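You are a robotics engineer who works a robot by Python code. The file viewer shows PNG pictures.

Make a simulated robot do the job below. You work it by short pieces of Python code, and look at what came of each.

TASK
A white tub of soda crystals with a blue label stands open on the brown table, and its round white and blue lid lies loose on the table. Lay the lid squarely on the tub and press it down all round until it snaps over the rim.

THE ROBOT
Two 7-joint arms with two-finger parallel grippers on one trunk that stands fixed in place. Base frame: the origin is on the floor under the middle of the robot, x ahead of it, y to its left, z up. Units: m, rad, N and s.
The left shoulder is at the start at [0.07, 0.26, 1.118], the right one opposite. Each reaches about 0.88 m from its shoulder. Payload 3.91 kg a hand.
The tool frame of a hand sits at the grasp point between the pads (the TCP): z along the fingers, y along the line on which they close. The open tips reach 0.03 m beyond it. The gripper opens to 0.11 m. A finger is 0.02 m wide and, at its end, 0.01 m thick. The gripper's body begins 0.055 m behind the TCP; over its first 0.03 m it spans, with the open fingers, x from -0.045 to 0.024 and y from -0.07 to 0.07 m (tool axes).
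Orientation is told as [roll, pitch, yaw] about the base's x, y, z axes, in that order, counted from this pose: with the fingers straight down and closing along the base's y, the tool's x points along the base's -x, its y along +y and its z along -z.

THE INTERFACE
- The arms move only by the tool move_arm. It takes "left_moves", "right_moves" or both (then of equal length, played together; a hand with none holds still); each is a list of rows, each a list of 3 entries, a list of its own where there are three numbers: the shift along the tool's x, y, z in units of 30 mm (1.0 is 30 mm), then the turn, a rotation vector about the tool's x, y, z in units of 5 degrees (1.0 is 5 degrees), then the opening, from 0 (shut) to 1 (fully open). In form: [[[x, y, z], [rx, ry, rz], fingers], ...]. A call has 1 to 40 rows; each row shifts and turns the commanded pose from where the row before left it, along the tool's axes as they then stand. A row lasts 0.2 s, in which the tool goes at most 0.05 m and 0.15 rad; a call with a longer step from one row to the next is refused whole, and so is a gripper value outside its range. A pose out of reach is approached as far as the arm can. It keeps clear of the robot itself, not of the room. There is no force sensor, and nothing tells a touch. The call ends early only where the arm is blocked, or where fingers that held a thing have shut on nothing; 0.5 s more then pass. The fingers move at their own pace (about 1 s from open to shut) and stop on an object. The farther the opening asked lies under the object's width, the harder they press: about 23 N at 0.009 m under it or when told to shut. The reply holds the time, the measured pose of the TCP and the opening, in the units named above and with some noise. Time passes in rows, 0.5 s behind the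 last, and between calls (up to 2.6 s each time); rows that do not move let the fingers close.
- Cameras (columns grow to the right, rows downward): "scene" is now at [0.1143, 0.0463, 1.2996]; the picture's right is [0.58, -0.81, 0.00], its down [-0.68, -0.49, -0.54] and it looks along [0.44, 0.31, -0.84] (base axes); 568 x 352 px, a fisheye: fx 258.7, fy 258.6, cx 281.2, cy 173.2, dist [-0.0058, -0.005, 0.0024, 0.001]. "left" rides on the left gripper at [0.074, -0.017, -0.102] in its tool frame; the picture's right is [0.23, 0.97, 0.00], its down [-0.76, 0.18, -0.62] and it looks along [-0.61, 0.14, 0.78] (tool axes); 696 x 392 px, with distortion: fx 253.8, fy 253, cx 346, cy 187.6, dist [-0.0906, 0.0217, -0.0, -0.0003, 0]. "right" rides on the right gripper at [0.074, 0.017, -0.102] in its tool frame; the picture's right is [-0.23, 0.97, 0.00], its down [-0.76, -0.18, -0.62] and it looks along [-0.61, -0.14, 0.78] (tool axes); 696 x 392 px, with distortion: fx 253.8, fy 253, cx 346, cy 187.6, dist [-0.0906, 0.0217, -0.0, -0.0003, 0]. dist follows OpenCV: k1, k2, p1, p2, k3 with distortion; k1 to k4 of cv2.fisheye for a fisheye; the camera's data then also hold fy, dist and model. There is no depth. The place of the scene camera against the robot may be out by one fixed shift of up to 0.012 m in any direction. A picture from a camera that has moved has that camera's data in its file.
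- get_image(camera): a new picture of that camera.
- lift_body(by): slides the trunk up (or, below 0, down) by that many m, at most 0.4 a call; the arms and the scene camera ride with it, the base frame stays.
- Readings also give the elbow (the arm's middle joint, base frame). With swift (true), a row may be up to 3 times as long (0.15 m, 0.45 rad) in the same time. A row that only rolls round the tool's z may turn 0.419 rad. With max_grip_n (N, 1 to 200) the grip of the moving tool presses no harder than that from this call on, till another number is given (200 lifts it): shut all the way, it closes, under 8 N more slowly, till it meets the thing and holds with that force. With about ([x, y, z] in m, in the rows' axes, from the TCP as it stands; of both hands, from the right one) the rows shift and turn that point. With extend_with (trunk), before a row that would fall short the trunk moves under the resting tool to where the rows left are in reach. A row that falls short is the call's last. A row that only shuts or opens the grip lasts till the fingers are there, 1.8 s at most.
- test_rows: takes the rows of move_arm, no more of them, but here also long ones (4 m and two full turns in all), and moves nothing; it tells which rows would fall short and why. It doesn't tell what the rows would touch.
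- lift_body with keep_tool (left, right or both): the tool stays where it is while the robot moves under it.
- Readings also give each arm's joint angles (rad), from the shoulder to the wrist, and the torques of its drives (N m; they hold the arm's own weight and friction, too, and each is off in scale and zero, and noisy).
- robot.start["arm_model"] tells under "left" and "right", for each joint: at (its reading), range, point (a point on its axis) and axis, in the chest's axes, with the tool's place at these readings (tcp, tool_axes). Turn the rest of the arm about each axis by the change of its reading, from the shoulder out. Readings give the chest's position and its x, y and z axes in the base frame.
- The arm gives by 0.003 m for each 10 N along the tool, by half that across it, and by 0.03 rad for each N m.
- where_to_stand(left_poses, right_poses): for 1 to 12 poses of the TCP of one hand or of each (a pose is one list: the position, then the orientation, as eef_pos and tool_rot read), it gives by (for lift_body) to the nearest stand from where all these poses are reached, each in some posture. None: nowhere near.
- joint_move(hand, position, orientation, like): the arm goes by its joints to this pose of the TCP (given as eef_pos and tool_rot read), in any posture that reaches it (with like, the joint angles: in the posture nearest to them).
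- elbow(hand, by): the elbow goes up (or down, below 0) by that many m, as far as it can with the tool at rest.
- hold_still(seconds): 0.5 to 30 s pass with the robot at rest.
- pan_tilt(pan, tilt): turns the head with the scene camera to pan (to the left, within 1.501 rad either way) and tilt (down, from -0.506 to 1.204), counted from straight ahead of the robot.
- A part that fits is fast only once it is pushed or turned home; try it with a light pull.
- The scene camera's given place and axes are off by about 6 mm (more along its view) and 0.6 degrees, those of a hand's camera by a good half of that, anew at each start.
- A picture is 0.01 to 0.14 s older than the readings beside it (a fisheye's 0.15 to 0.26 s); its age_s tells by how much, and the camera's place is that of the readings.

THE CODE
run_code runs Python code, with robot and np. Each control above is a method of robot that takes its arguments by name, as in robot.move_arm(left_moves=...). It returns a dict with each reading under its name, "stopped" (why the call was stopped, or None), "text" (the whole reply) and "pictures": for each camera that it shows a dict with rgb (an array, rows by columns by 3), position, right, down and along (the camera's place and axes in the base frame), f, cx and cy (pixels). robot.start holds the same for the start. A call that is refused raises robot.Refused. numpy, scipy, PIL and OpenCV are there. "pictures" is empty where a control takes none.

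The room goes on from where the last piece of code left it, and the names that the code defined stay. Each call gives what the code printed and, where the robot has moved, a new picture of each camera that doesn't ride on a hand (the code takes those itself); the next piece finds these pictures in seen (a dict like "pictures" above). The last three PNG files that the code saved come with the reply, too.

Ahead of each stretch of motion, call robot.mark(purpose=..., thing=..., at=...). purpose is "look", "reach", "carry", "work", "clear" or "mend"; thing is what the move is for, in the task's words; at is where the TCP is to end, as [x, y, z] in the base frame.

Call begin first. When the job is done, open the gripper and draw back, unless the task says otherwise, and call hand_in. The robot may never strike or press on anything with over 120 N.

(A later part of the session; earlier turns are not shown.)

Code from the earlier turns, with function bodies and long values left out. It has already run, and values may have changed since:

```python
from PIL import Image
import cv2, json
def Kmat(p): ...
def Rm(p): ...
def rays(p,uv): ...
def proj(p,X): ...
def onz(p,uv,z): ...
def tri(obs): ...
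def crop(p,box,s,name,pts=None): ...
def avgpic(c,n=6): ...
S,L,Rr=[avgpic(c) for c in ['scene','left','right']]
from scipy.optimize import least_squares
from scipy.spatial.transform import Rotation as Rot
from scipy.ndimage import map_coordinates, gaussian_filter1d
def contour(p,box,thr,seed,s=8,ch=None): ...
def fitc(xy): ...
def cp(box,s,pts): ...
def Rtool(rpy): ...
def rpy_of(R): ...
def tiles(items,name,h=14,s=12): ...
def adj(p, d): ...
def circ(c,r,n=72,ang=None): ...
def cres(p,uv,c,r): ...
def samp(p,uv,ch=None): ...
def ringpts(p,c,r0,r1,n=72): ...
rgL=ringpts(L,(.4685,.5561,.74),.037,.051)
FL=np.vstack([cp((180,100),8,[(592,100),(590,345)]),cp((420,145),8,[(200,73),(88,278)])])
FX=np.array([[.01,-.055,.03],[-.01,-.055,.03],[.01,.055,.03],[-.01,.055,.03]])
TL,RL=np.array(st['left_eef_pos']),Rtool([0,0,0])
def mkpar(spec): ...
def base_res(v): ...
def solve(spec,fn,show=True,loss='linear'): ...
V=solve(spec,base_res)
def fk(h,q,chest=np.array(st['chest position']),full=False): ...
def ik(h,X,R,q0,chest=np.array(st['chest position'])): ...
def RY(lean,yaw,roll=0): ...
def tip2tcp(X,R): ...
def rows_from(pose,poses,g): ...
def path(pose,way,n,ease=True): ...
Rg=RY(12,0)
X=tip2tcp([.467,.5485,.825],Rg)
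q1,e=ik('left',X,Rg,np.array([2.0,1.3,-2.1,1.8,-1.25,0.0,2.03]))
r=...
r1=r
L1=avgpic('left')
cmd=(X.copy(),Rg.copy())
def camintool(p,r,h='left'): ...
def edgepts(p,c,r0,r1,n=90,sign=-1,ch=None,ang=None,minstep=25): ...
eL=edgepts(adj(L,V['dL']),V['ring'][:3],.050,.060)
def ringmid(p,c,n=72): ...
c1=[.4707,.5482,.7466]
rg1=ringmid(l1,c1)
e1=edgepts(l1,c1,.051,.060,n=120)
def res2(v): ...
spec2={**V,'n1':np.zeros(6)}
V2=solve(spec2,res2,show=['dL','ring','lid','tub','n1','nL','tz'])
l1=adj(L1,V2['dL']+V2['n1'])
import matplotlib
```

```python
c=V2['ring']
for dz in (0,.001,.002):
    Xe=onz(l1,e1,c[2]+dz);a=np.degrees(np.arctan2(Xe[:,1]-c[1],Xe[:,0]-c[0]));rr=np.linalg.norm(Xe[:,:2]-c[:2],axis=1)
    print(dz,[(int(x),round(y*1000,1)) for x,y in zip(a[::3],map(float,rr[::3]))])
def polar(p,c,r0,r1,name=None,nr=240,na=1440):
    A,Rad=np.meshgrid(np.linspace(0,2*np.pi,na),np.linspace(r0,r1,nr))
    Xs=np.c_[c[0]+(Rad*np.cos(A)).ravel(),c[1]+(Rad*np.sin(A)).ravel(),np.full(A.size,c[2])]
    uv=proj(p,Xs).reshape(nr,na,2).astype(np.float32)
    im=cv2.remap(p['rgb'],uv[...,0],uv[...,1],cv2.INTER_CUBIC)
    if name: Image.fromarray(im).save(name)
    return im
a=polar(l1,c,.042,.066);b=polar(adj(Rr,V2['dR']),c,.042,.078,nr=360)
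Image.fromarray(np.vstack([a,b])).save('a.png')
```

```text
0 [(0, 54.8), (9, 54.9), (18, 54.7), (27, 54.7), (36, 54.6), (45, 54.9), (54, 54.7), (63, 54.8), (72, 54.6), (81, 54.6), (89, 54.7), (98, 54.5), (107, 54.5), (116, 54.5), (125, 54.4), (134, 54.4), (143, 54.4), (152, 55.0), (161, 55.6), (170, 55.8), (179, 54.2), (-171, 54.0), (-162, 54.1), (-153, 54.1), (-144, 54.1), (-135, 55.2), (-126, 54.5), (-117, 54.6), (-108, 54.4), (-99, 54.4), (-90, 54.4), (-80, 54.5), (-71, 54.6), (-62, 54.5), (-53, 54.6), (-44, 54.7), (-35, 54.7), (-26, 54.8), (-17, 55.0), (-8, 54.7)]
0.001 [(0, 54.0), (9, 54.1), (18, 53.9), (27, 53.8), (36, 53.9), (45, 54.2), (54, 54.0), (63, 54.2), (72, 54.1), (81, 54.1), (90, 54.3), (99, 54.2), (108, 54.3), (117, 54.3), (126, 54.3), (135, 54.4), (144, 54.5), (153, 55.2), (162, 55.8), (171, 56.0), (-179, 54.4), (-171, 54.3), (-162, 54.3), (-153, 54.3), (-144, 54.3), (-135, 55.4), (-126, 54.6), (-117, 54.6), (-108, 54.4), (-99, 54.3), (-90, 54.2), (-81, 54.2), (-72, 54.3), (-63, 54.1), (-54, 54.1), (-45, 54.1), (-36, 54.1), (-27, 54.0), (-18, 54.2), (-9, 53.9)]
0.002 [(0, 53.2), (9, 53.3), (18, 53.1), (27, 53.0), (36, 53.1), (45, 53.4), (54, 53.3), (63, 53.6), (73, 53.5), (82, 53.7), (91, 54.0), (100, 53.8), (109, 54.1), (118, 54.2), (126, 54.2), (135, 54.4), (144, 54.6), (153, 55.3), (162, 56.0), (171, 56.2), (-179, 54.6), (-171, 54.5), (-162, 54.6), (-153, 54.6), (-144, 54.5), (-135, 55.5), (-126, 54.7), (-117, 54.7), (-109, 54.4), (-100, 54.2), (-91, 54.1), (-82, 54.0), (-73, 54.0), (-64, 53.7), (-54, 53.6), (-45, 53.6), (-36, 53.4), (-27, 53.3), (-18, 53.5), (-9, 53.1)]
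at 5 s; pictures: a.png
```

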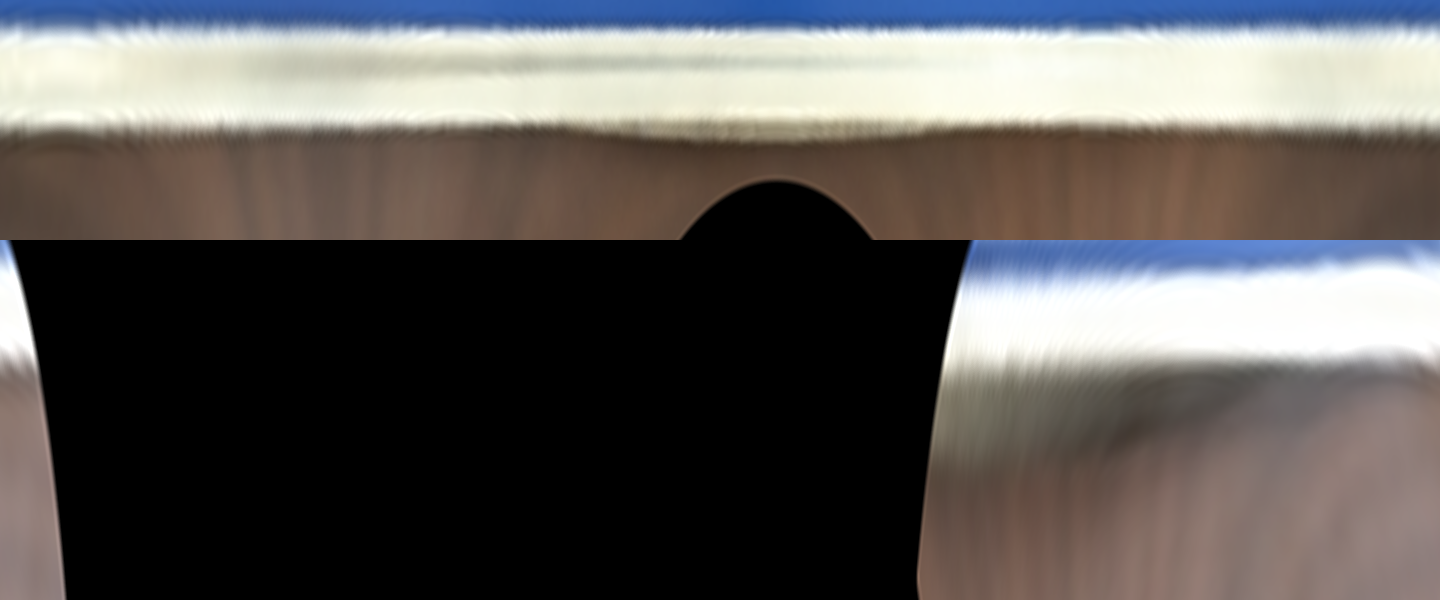

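```python
log=[]
def go(way,n,g,ease=True,extra=0,**kw):
    global cmd
    ps=path(cmd,way,n,ease);ps+= [ps[-1]]*extra
    r=robot.move_arm(left_moves=rows_from(cmd,ps,g),**kw)
    cmd=ps[-1];log.append((cmd,r))
    print('stopped',r['stopped'],'| pos',r['left_eef_pos'],'err mm',np.round((np.array(r['left_eef_pos'])-cmd[0])*1000,1),'rot',np.round(np.degrees(r['left_tool_rot']),2),'w',r['left_gripper_width'])
    print('q',r['left_joint angles'],'tau',r['left_joint torques'],'chest',r['chest position'])
    return r
X=tip2tcp([.4695-.025,.5478,.753],Rg)
seq=[(X,Rg),(tip2tcp([.471,.5478,.7435],Rg),Rg),(tip2tcp([.5,.5,.86],Rg),Rg),(tip2tcp([.69,.22,.91],Rg),Rg),(tip2tcp([.71,.0985,.9],Rg),Rg),(tip2tcp([.71,.0985,.85],Rg),Rg)]
print(robot.test_rows(left_moves=rows_from(cmd,seq,1))['text'])
robot.mark(purpose='reach',thing='round white and blue lid',at=list(map(float,X)))
r2=go([(X,Rg)],6,1)
L2=avgpic('left');print(cmd[1].T@(L2['position']-cmd[0]))
crop(L2,(220,10,480,250),5,'a.png')
```

```text
every row is in reach
stopped None | pos [0.4379, 0.5482, 0.7815] err mm [-0.4  0.4 -0.8] rot [ -0.06 -12.03   0.06] w 0.11
q [1.731, 1.365, -2.053, 1.813, -1.054, -0.131, 1.988] tau [16.94, -0.9, 5.26, -0.69, 0.49, -0.21, 0.03] chest [0.0002, 0.0002, 1.1172]
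[ 0.07376929 -0.0166     -0.10151134]
at 6 s; pictures: scene, a.png
```

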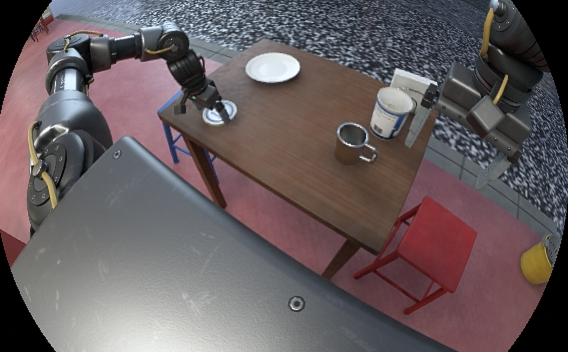

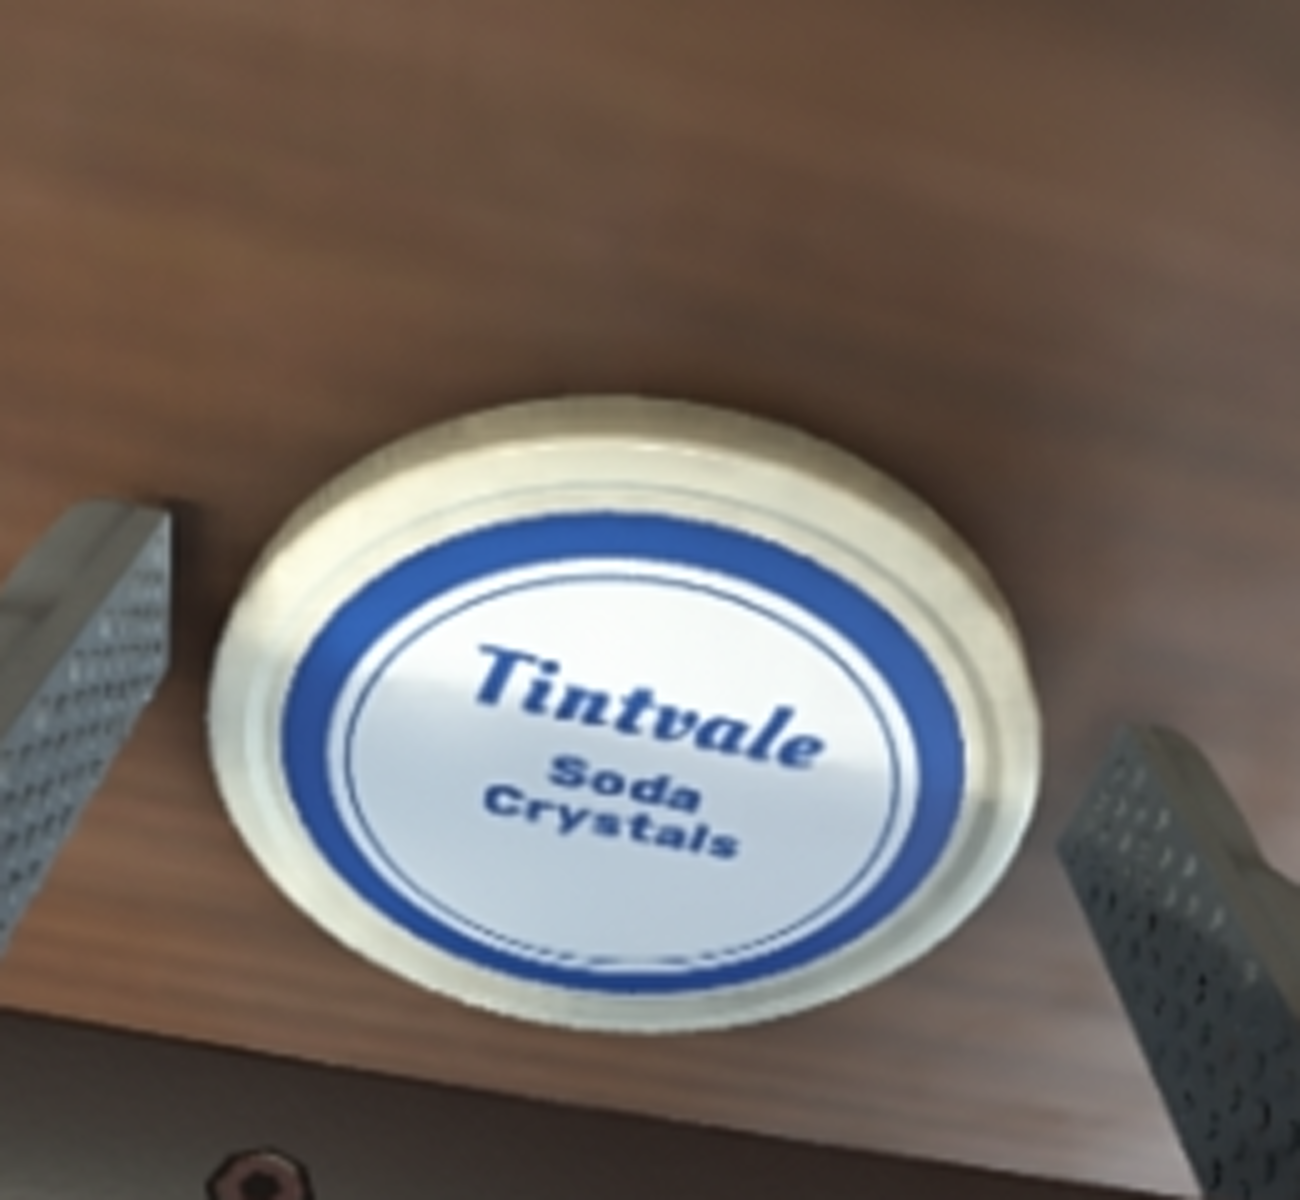

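```python
l2=adj(L2,V2['dL']);c=V2['ring']
rg2=ringmid(l2,c[:3]);print(len(rg2),fitc(onz(l2,rg2,c[2])[:,:2]))
e2=edgepts(l2,c[:3]+[0,0,.001],.051,.058,ang=np.radians(np.arange(-110,110,4)))
sk2=edgepts(l2,c[:3]+[0,0,-.008],.0522,.058,ang=np.radians(np.arange(160,225,3)),minstep=10)
print(len(e2),len(sk2))
def res3(v):
    o=res2(v);l=adj(L2,v['dL']+v['n2']);o.append(v['n2']/np.r_[[.0006]*3,[.001]*3])
    o.append(cres(l,rg2,v['ring'][:3],v['ring'][3])/.4)
    o.append(cres(l,e2,np.r_[v['ring'][:2],v['lid'][0]],v['lid'][1])/.4)
    o.append(cres(l,sk2,np.r_[v['ring'][:2],v['tz'][0]],v['lid'][1])/.6)
    return o
V3=solve({**V2,'n2':np.zeros(6)},res3,show=['dL','ring','lid','tub','n1','n2','nL','tz','fin'])
l2=adj(L2,V3['dL']+V3['n2'])
# camera in the tool frame, from the finger fit
l0=adj(L,V3['dL']);CT=(RL.T@(l0['position']-TL),RL.T@Rm(l0));print(CT)
def toolpose(l):
    R=Rm(l)@CT[1].T;return l['position']-R@CT[0],R
T,R=toolpose(l2);print('tool',T,np.degrees(rpy_of(R)),'cmd',cmd[0])
print('pad corners',FX@R.T+T)
print('by rays',np.array([onz(l2,FL[i],(FX@R.T+T)[i,2])[0] for i in range(4)]))
```

```text
50 (np.float64(0.46801978262752736), np.float64(0.5478625148380887), np.float64(0.04153984764863546), np.float64(6.606527321394933e-05))
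55 22
cost 46.65286511518218 1030
dL [-0.0044 -0.0004  0.0037 -0.      0.0027 -0.0047] +- [0.0002 0.0005 0.0008 0.0016 0.0016 0.0012]
nL [-0.0001  0.0001 -0.0001 -0.0002 -0.0001 -0.    ] +- [0.0005 0.0005 0.0005 0.0009 0.0009 0.0009]
fin [-0.0004  0.0001 -0.0002] +- [0.0001 0.0003 0.0006]
ring [0.4694 0.548  0.7476 0.042 ] +- [0.0007 0.0005 0.001  0.0001]
lid [0.7484 0.0542] +- [0.001  0.0002]
tub [0.708  0.0983 0.8643 0.0517] +- [0.003  0.0018 0.0026 0.0012]
tz [0.7399] +- [0.0011]
n1 [ 0.0002 -0.0007  0.0003  0.0002  0.0001  0.0001] +- [0.0004 0.0004 0.0004 0.0009 0.001  0.001 ]
n2 [-0.0001  0.0004 -0.0004  0.0003 -0.0002 -0.0002] +- [0.0004 0.0004 0.0004 0.0009 0.0009 0.0009]
(array([ 0.07025661, -0.01921641, -0.09851086]), array([[ 0.23243859, -0.76140827, -0.60516919],
       [ 0.97261029,  0.18275358,  0.14363269],
       [ 0.00123372, -0.62197956,  0.78303251]]))
tool [0.43787594 0.54662368 0.78291326] [ -0.0493978  -12.14962681   0.11310203] cmd [0.43826265 0.5478     0.78234443]
pad corners [[0.43451253 0.49159109 0.75152694]
 [0.45406452 0.49162968 0.75573624]
 [0.43431535 0.60159087 0.75143422]
 [0.45386734 0.60162947 0.75564353]]
by rays [[0.43510003 0.49121413 0.75152694]
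 [0.45329108 0.49159223 0.75573624]
 [0.43477842 0.60179857 0.75143422]
 [0.45378801 0.60173273 0.75564353]]
at 6 s; pictures: none, as the robot has not moved
```

```python
X0=cmd[0].copy();X=X0+[.0265,.0013,-.0102]
robot.mark(purpose='reach',thing='round white and blue lid',at=list(map(float,X)))
r3=go([(X0+[.004,.0011,-.0065],Rg),(X0+[.013,.0013,-.0095],Rg),(X,Rg)],6,1)
L3=avgpic('left');l3=adj(L3,V3['dL'])
RING=V3['ring'][3]
def lidflat(l,c0):
    c=np.array(c0,float)
    for it in range(3):
        u=ringmid(l,c);s=least_squares(lambda x:cres(l,u,x,RING),c,x_scale=.001,loss='soft_l1',f_scale=.3);c=s.x
    return c,len(u),np.std(s.fun)
c3=lidflat(l3,V3['ring'][:3]);print(c3)
T,R=toolpose(l3);print('pad corners',FX@R.T+T,'lid in tool',R.T@(c3[0]-T))
crop(L3,(220,10,480,250),5,'a.png')
```

```text
stopped None | pos [0.4649, 0.5495, 0.7715] err mm [ 0.1  0.4 -0.6] rot [ -0.06 -12.03   0.06] w 0.11
q [1.709, 1.286, -2.087, 1.71, -0.991, -0.096, 1.972] tau [18.51, -0.65, 5.82, -1.24, 0.55, -0.08, -0.11] chest [-0.0005, 0.0002, 1.1188]
(array([0.45541725, 0.54587967, 0.75770379]), 8, np.float64(1.62647121242946))
pad corners [[0.46184326 0.49466584 0.73997431]
 [0.48139627 0.49471543 0.74417875]
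 [0.4615926  0.60466547 0.73984261]
 [0.48114561 0.60471506 0.74404705]] lid in tool [ 0.01242828 -0.00379292  0.01128041]
at 8 s; pictures: scene, a.png
```

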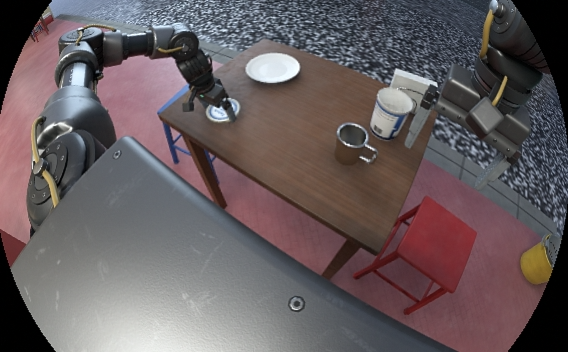

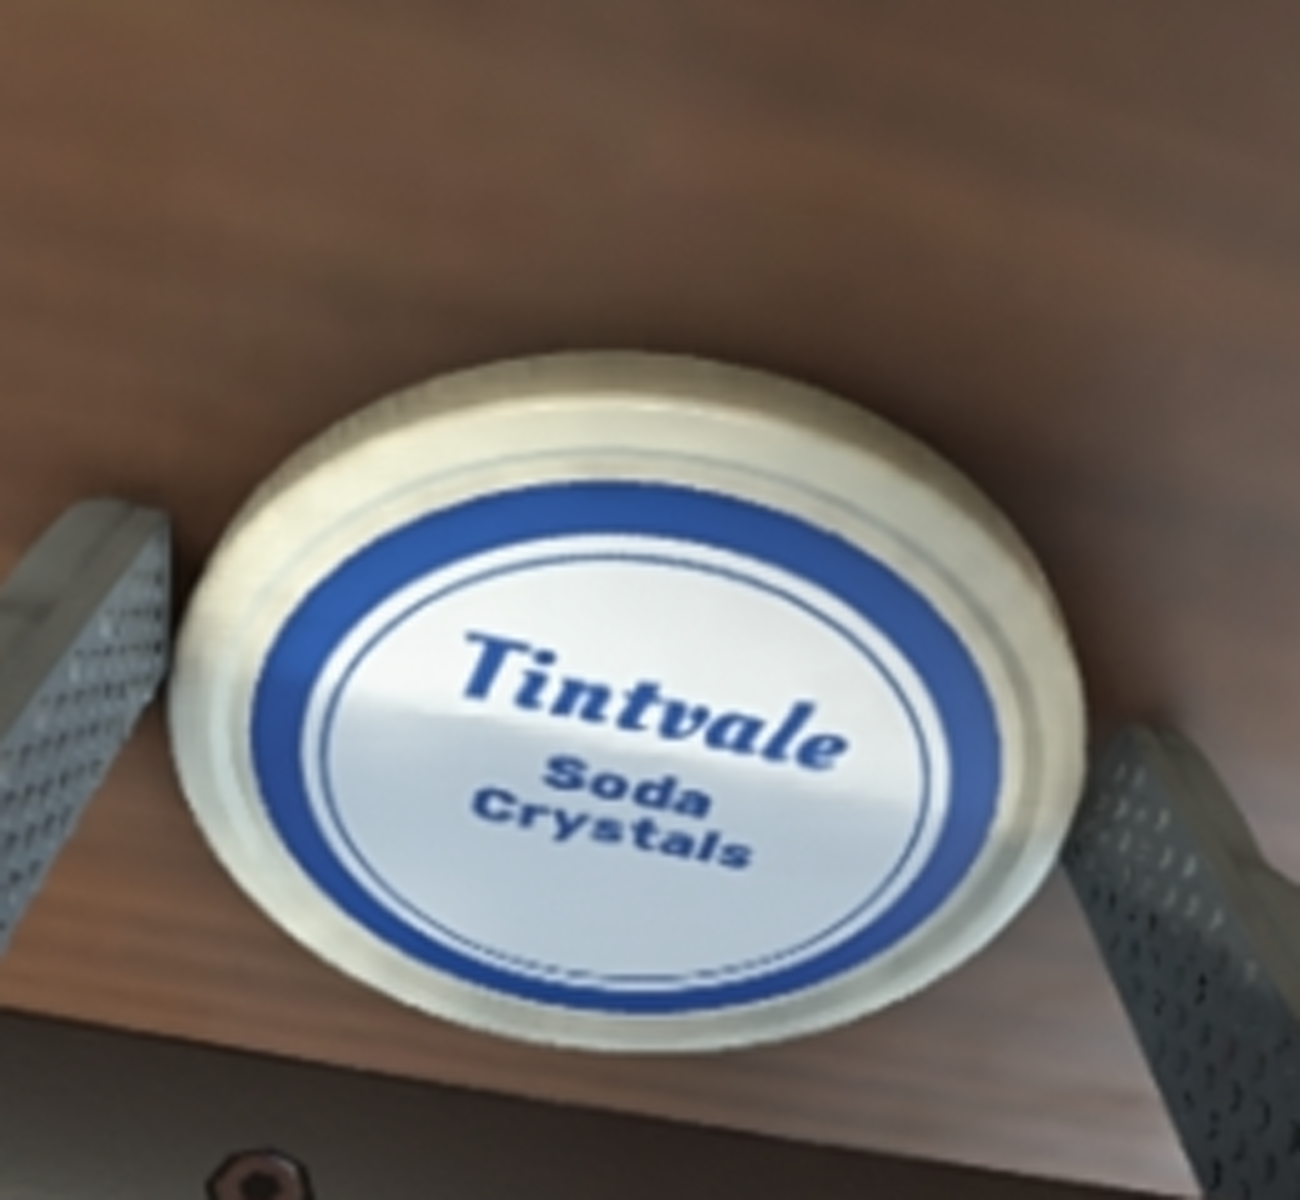

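```python
def blue_init(l,z,box=(200,0,500,240)):
    x0,y0,x1,y1=box;im=l['rgb'][y0:y1,x0:x1].astype(int)
    m=((im[...,2]-im[...,0])>60).astype(np.uint8)
    cs,_=cv2.findContours(m,cv2.RETR_EXTERNAL,cv2.CHAIN_APPROX_NONE);c=max(cs,key=cv2.contourArea).reshape(-1,2)+[x0,y0]
    x,y,r,_=fitc(onz(l,c,z)[:,:2]);k=(RING+.0027)/r
    return l['position']+(np.array([x,y,z])-l['position'])*k
c3=lidflat(l3,blue_init(l3,.7476));print(c3)
T,R=toolpose(l3);print('pad corners',FX@R.T+T,'lid in tool',R.T@(c3[0]-T))
pc=np.array([onz(l3,FL[i],(FX@R.T+T)[i,2])[0] for i in range(4)]);print(pc,np.linalg.norm(pc[:,:2]-c3[0][:2],axis=1))
a=crop(L3,(225,105,285,185),11,None);b=crop(L3,(410,135,470,215),11,None);Image.fromarray(np.hstack([a,b])).save('a.png')
S3=avgpic('scene');crop(S3,(175,60,265,140),12,'b.png')
R3=avgpic('right');crop(R3,(610,0,696,90),11,'c.png')
```

```text
(array([0.48649397, 0.54967313, 0.74635884]), 72, np.float64(0.06361111052824574))
pad corners [[0.46184326 0.49466584 0.73997431]
 [0.48139627 0.49471543 0.74417875]
 [0.4615926  0.60466547 0.73984261]
 [0.48114561 0.60471506 0.74404705]] lid in tool [-0.01557834 -0.00005671  0.02890228]
[[0.46243093 0.49428917 0.73997431]
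 [0.48062305 0.49467753 0.74417875]
 [0.46205542 0.60487327 0.73984261]
 [0.48106621 0.60481828 0.74404705]] [0.06038553 0.05530807 0.06036803 0.05541162]
at 8 s; pictures: a.png, b.png, c.png
```

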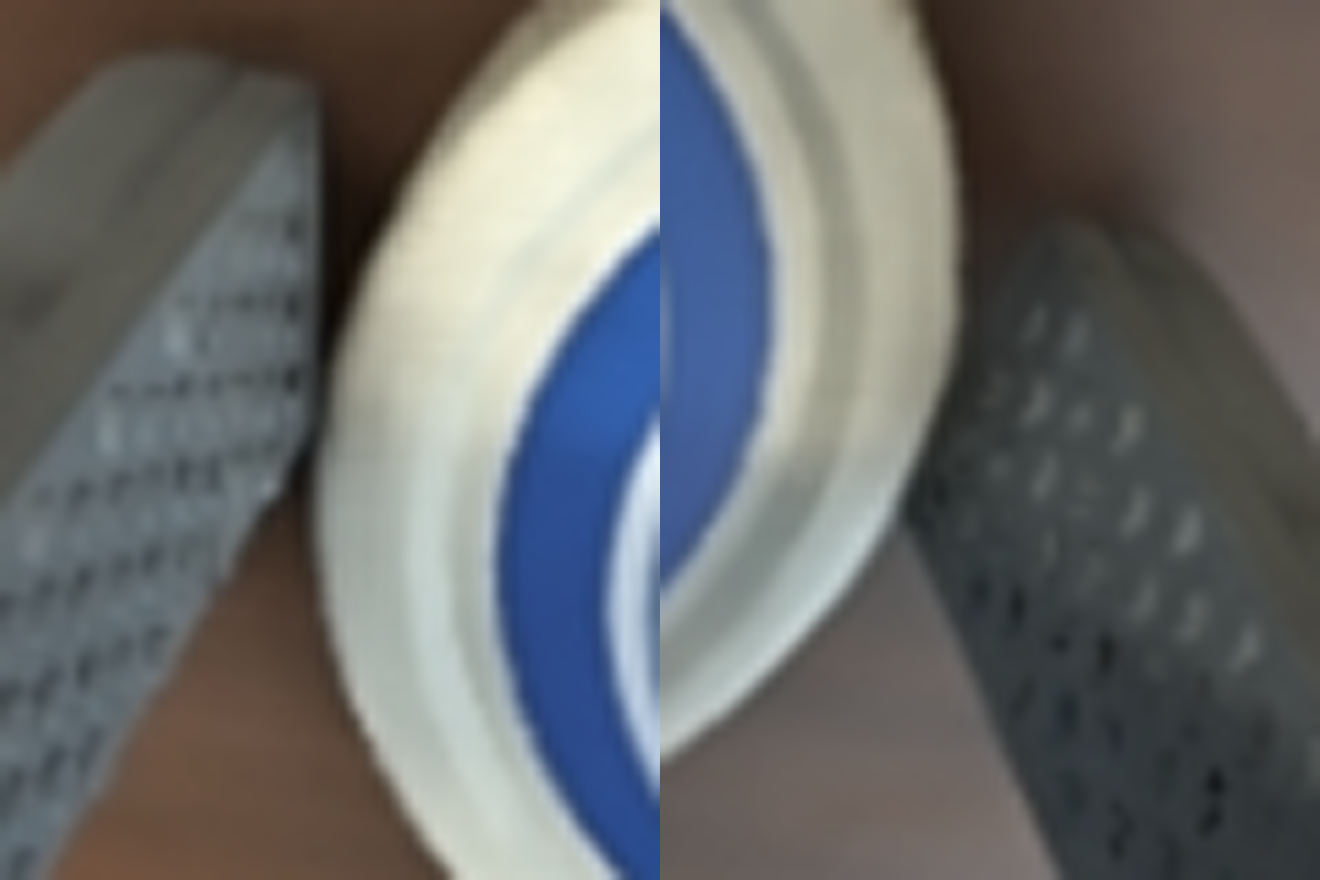

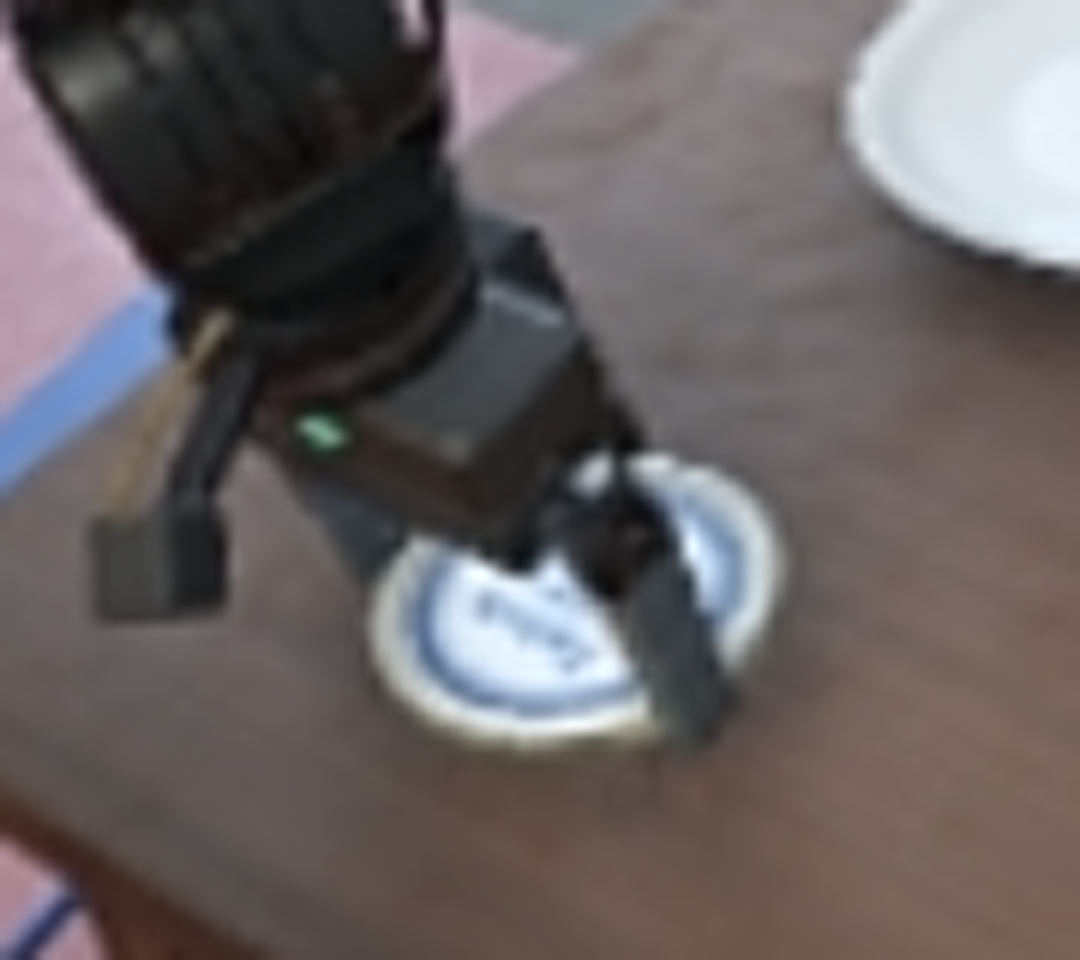

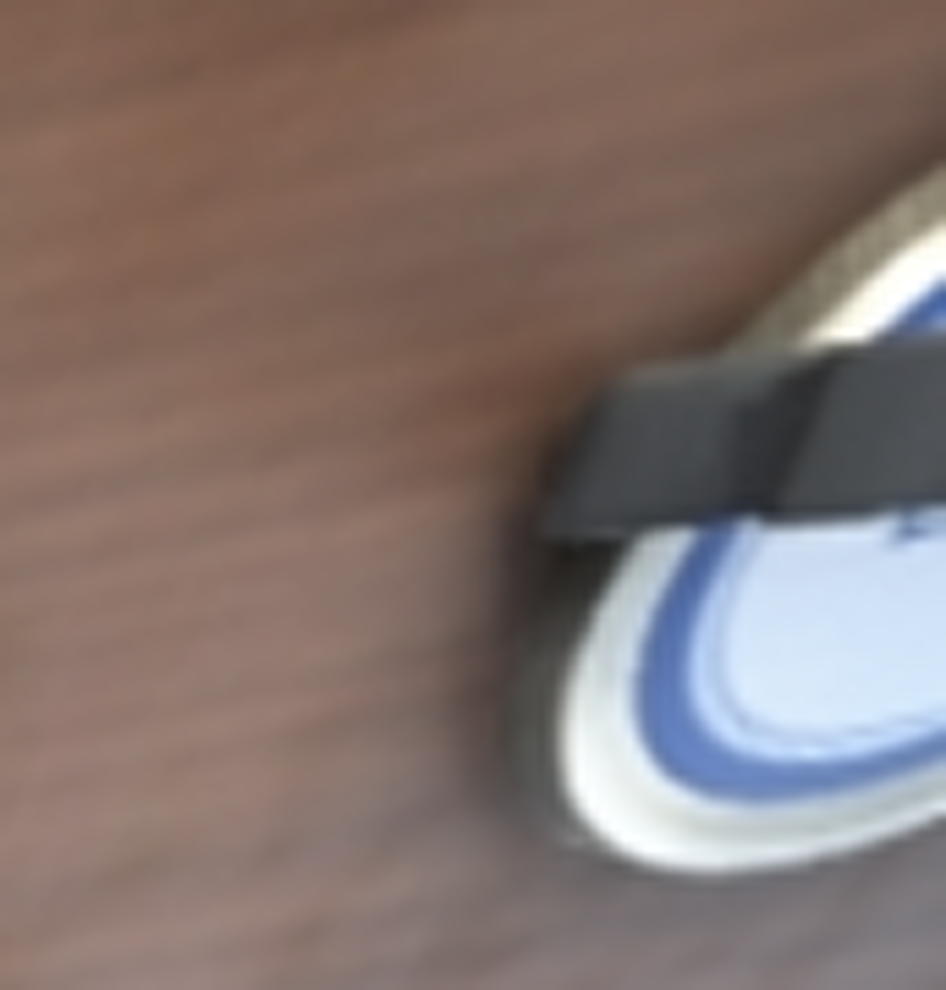

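```python
R5=RY(5,0);pc=np.array([.01,0,.03])
X=cmd[0]+cmd[1]@pc-R5@pc+[.001,0,-.0003]
seq=[(X,R5),(X+[.02,-.04,.12],R5),(tip2tcp([.68,.22,.92],R5),R5),(tip2tcp([.70,.0985,.9],R5),R5),(tip2tcp([.70,.0985,.85],R5),R5)]
t=robot.test_rows(left_moves=rows_from(cmd,seq,1))['text'];print(t)
if t.startswith('every'):
    robot.mark(purpose='reach',thing='round white and blue lid',at=list(map(float,X)))
    r4=go([(X,R5)],3,1)
    L4=avgpic('left');l4=adj(L4,V3['dL'])
    c4=lidflat(l4,blue_init(l4,.7476));T,R=toolpose(l4);print(c4,'pad corners',FX@R.T+T,'lid in tool',R.T@(c4[0]-T))
    crop(L4,(220,10,480,250),4,'a.png')
    lt=R.T@(c4[0]-T)
    if abs(lt[1])<.002 and lt[0]>-.019:
        r5=go([cmd],1,0,max_grip_n=10)
        L5=avgpic('left');l5=adj(L5,V3['dL'])
        c5=lidflat(l5,blue_init(l5,.7476));T,R=toolpose(l5);print(c5,'lid in tool',R.T@(c5[0]-T))
        crop(L5,(220,10,480,250),4,'b.png')
```

```text
every row is in reach
stopped None | pos [0.4692, 0.5495, 0.7705] err mm [-0.4  0.4 -0.7] rot [ 0.06 -5.04  0.06] w 0.11
q [1.707, 1.196, -2.091, 1.607, -1.094, 0.0, 1.979] tau [22.38, -1.05, 5.22, -1.39, -0.01, -0.06, -0.03] chest [-0.0004, 0.0003, 1.1188]
(array([0.48616173, 0.54770055, 0.74658776]), 72, np.float64(0.1272169939617232)) pad corners [[0.46059705 0.4927358  0.74008831]
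 [0.48051544 0.49277003 0.74189289]
 [0.46036979 0.60273475 0.74051025]
 [0.48028818 0.60276898 0.74231482]] lid in tool [-0.01614088 -0.00006366  0.02605381]
stopped None | pos [0.4708, 0.5494, 0.7721] err mm [1.2 0.3 0.9] rot [ 0.   -5.04  0.06] w 0.1092
q [1.707, 1.192, -2.089, 1.604, -1.096, 0.002, 1.981] tau [20.93, -1.03, 5.15, -1.29, 0.2, 0.03, -0.07] chest [-0.0004, 0.0002, 1.1188]
(array([0.48710192, 0.5470134 , 0.74587958]), 72, np.float64(0.07897782548725517)) lid in tool [-0.01621985 -0.00004391  0.02571994]
at 10 s; pictures: scene, a.png, b.png
```

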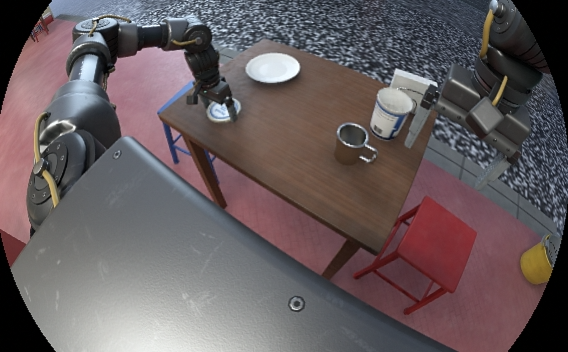

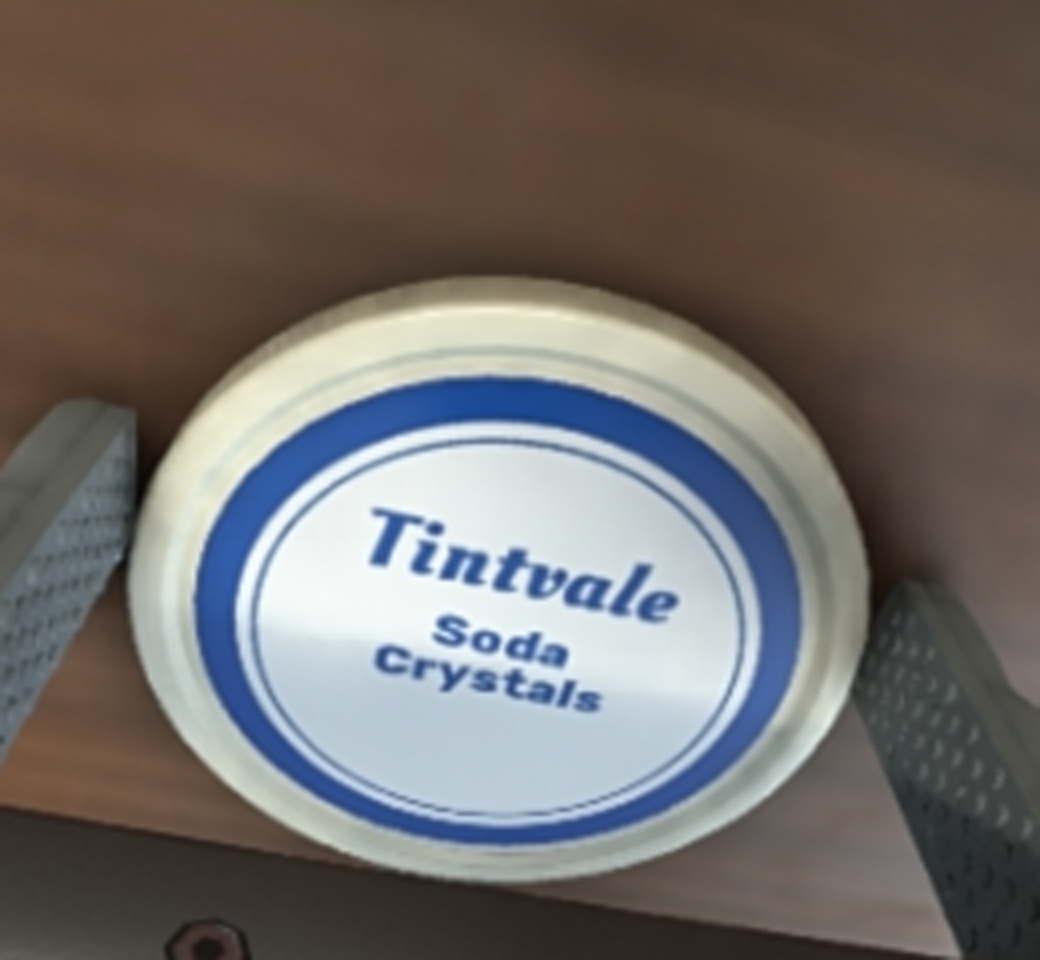

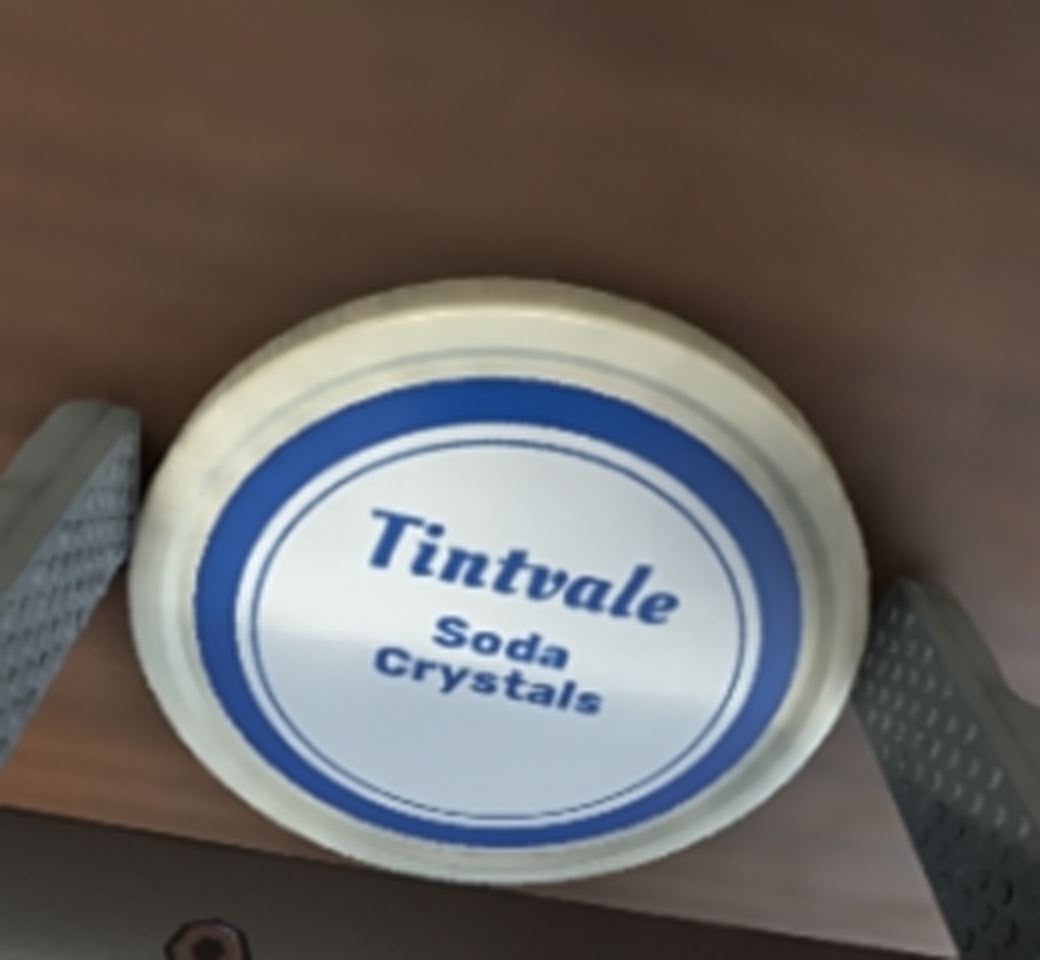

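```python
def toolcam(p):
    q=dict(p);q['position']=CT[0].copy();q['right'],q['down'],q['along']=CT[1].T;return q
def posed(p,T,R):
    q=dict(p);q['position']=T+R@CT[0];q['right'],q['down'],q['along']=(R@CT[1]).T;return q
def tilted(l,c,t):
    Q=Rot.from_rotvec([t[0],t[1],0]).as_matrix();q=dict(l);q['position']=Q.T@(l['position']-c);q['right'],q['down'],q['along']=(Q.T@Rm(l)).T;return q
def lidpose(l,c0,t0=(0,0)):
    x=np.r_[c0,t0]
    for it in range(3):
        u=ringmid(tilted(l,x[:3],x[3:]),np.zeros(3),n=120)
        s=least_squares(lambda x:cres(tilted(l,x[:3],x[3:]),u,np.zeros(3),RING),x,x_scale=[.001]*3+[.01]*2,loss='soft_l1',f_scale=.2);x=s.x
    return x,len(u),np.std(s.fun)
def held(p):
    l=posed(p,*cmd);x,n,s=lidpose(l,cmd[0]+cmd[1]@[-.0162,0,.0258])
    print('lid',np.round(x[:3],4),'tilt deg',np.round(np.degrees(x[3:]),2),n,round(s,3),'in tool',np.round(cmd[1].T@(x[:3]-cmd[0]),4));return x
held(L5)
grasp=cmd
X=cmd[0]+[.003,-.004,.035]
robot.mark(purpose='carry',thing='round white and blue lid',at=list(map(float,X)))
r6=go([(X,R5)],4,0)
L6=avgpic('left');crop(L6,(220,10,480,250),4,'a.png');held(L6)
R6=avgpic('right');crop(R6,(610,0,696,110),8,'b.png')
```

```text
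lid [0.4879 0.549  0.7471] tilt deg [-0.15  0.32] 120 0.059 in tool [-0.0162 -0.0001  0.0256]
stopped None | pos [0.4709, 0.5459, 0.8065] err mm [-1.7  0.8  0.3] rot [ 0.   -5.04  0.06] w 0.1092
q [1.778, 1.204, -2.054, 1.637, -1.197, 0.017, 1.998] tau [20.82, -1.89, 5.47, -1.1, 0.15, 0.07, -0.05] chest [-0.0005, 0.0002, 1.1188]
lid [0.4909 0.545  0.7821] tilt deg [-0.15  0.33] 120 0.059 in tool [-0.0161 -0.0001  0.0256]
at 11 s; pictures: scene, a.png, b.png
```

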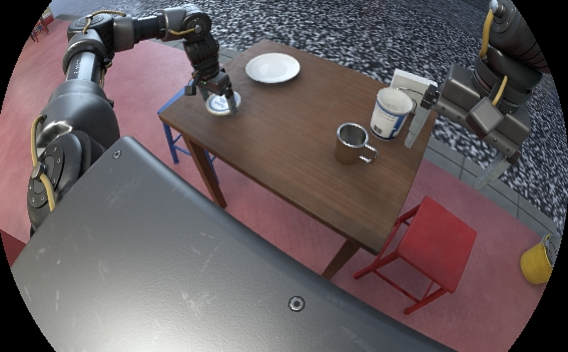

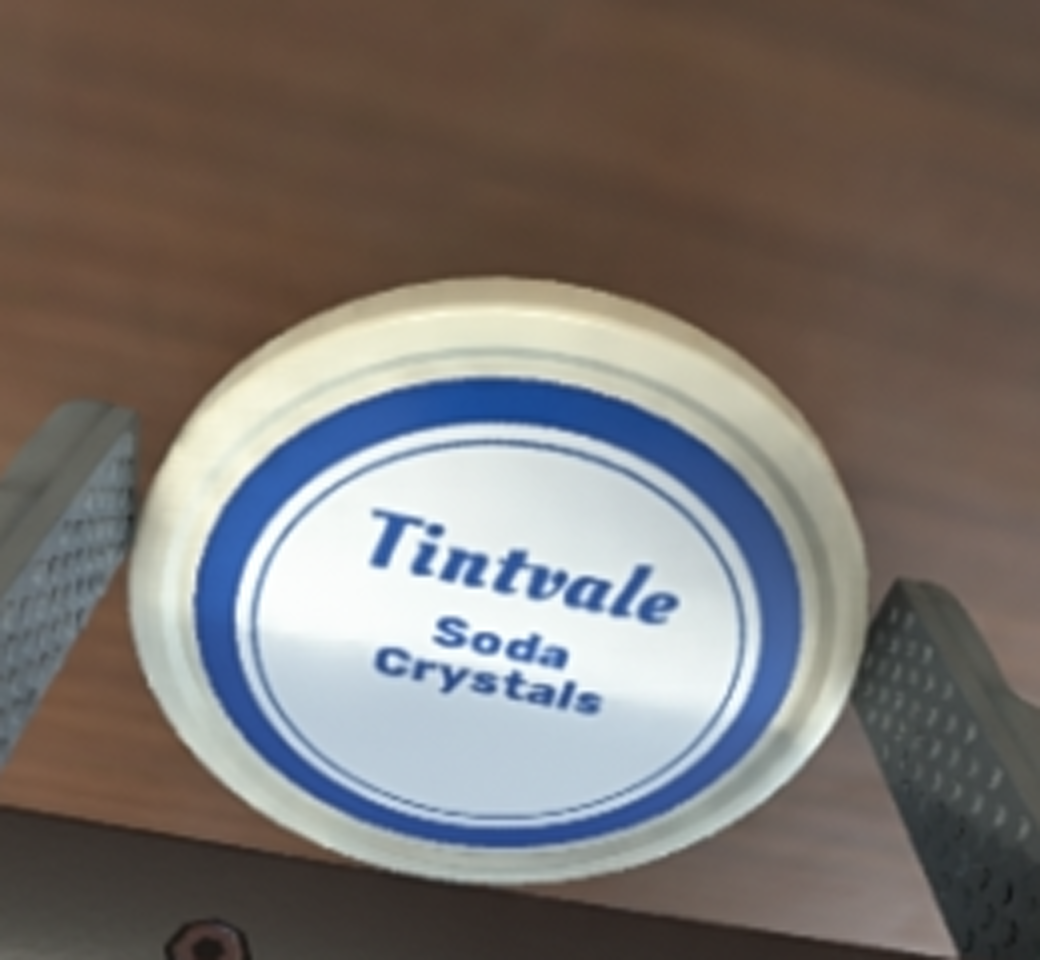

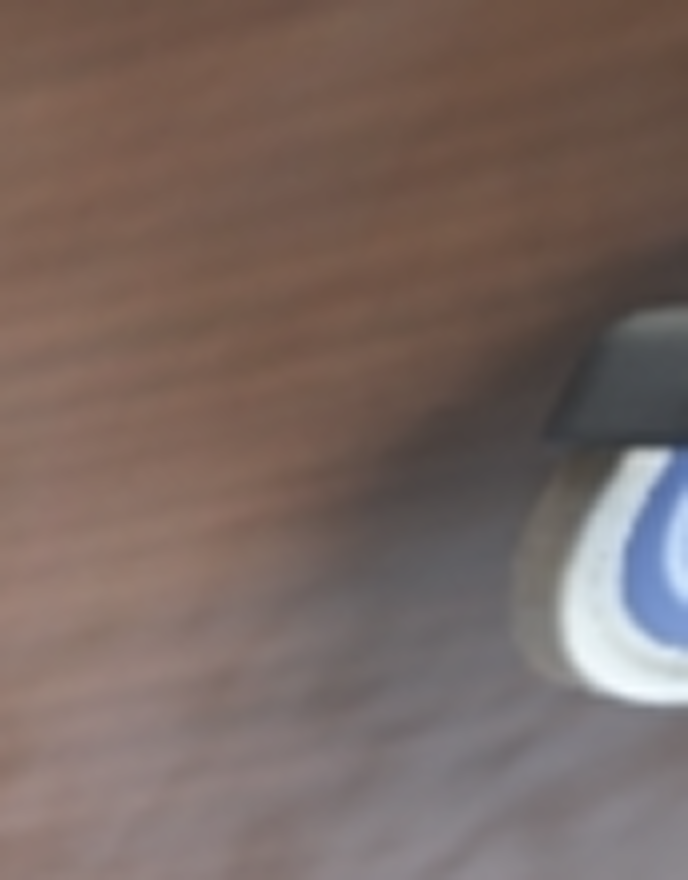

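```python
LT=np.array([-.0161,-.0001,.0256])
def lid2tcp(c,R): return np.array(c,float)-R@LT
X=lid2tcp([.706,.215,.912],R5)
way=[(lid2tcp([.52,.51,.85],R5),R5),(lid2tcp([.63,.36,.912],R5),R5),(X,R5)]
print(robot.test_rows(left_moves=rows_from(cmd,path(cmd,way,18),0))['text'])
robot.mark(purpose='carry',thing='round white and blue lid',at=list(map(float,X)))
r7=go(way,18,0)
L7=avgpic('left');held(L7);cmd7=cmd
l7=posed(L7,*cmd)
crop(L7,(60,0,460,240),3,'a.png',proj(l7,circ(V3['tub'][:3],V3['tub'][3])))
crop(L7,(90,0,290,200),6,'b.png')
```

```text
every row is in reach
stopped stopped in row 6 (left hand): the held thing left the tool; the commanded pose is now the measured one | pos [0.5108, 0.4999, 0.887] err mm [-176.9  284.8  -49.1] rot [-0.11 -4.87  0.11] w 0.0818
q [1.979, 1.059, -2.094, 1.641, -1.319, 0.141, 2.131] tau [25.0, -3.14, 5.14, -1.82, 0.09, -0.05, -0.04] chest [-0.0005, -0.0005, 1.1184]
Traceback (most recent call last):
  File "code21", line 12, in <lambda>
    s=least_squares(lambda x:cres(tilted(l,x[:3],x[3:]),u,np.zeros(3),RING),x,x_scale=[.001]*3+[.01]*2,loss='soft_l1',f_scale=.2);x=s.x
                             ~~~~^^^^^^^^^^^^^^^^^^^^^^^^^^^^^^^^^^^^^^^^^^
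  File "code7", line 10, in cres
    X=onz(p,uv,c[2]);a=np.arctan2(X[:,1]-c[1],X[:,0]-c[0])
  File "code2", line 18, in onz
    d=rays(p,uv); t=(z-p['position'][2])/d[:,2]; return p['position']+d*t[:,None]
  File "code2", line 9, in rays
    else: n=cv2.undistortPointsIter(uv,Kmat(p),np.array(p['dist']),None,None,(3,100,1e-9))
            ~~~~~~~~~~~~~~~~~~~~~~~^^^^^^^^^^^^^^^^^^^^^^^^^^^^^^^^^^^^^^^^^^^^^^^^^^^^^^^
cv2.error: OpenCV(4.12.0) /io/opencv/modules/calib3d/src/undistort.dispatch.cpp:347: error: (-215:Assertion failed) CV_IS_MAT(_src) && CV_IS_MAT(_dst) && (_src->rows == 1 || _src->cols == 1) && (_dst->rows == 1 || _dst->cols == 1) && _src->cols + _src->rows - 1 == _dst->rows + _dst->cols - 1 && (CV_MAT_TYPE(_src->type) == CV_32FC2 || CV_MAT_TYPE(_src->type) == CV_64FC2) && (CV_MAT_TYPE(_dst->type) == CV_32FC2 || CV_MAT_TYPE(_dst->type) == CV_64FC2) in function 'cvUndistortPointsInternal'
at 14 s; pictures: scene
```

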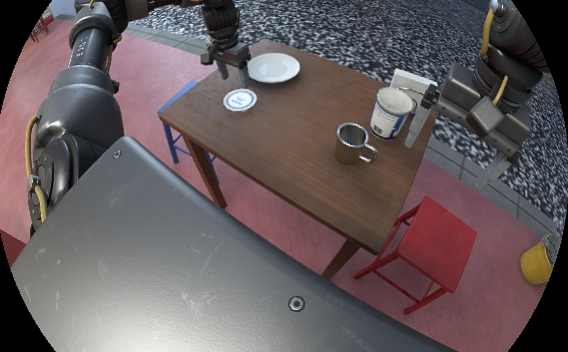

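```python
print(r7['text']);print([r['clock'] for c,r in log])
cmd=(np.array(r7['left_eef_pos']),Rtool(r7['left_tool_rot']))
l7=adj(L7,V3['dL']);print(toolpose(l7)[0])
c7=lidflat(l7,blue_init(l7,.7476,(200,0,520,240)));print(c7,lidpose(l7,c7[0]))
crop(L7,(0,0,696,392),2,'a.png')
ims=[]
for p in (L4,L6):
    a=crop(p,(230,115,280,170),12,None);b=crop(p,(415,145,465,200),12,None);ims.append(np.hstack([a,b]))
im=np.vstack(ims);im=(255*(im/255.)**.6).astype(np.uint8);Image.fromarray(im).save('b.png')
```

```text
clock: 13.3
left_eef_pos: [0.5108, 0.4999, 0.887]
left_tool_rot: [-0.002, -0.085, 0.002]
left_gripper_width: 0.0818
left_joint angles: [1.979, 1.059, -2.094, 1.641, -1.319, 0.141, 2.131]
left_joint torques: [25.0, -3.14, 5.14, -1.82, 0.09, -0.05, -0.04]
left_elbow: [0.2687, 0.578, 1.1859]
right_eef_pos: [0.3848, -0.0295, 1.0727]
right_tool_rot: [0.0, 0.0, 0.0]
right_gripper_width: 0.11
right_joint angles: [2.313, 0.126, -1.696, 2.0, -1.203, 0.649, -2.761]
right_joint torques: [15.46, 4.4, 5.46, -4.82, 0.1, -0.01, -0.03]
right_elbow: [0.3551, -0.2788, 1.369]
left joints allow a turn about the tool's z of: [5.236, -0.873]
trunk travel left (down, up): [-0.628, 0.312]
chest position: [-0.0005, -0.0005, 1.1184]
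chest axes: [[1.0, 0.0, -0.0001], [0.0, 1.0, 0.0001], [0.0001, -0.0001, 1.0]]
head pan, tilt: [0.623, 1.004]
stopped in row 6 (left hand): the held thing left the tool; the commanded pose is now the measured one
[6.4, 8.0, 9.0, 10.1, 11.3, 13.3]
[0.51108353 0.49841778 0.88574858]
(array([0.54909271, 0.53229825, 0.7468566 ]), 72, np.float64(0.06059053297836741)) (array([ 0.54895206,  0.53222616,  0.74721188, -0.00134204,  0.00509882]), 120, np.float64(0.03964648931179846))
at 14 s; pictures: a.png, b.png
```

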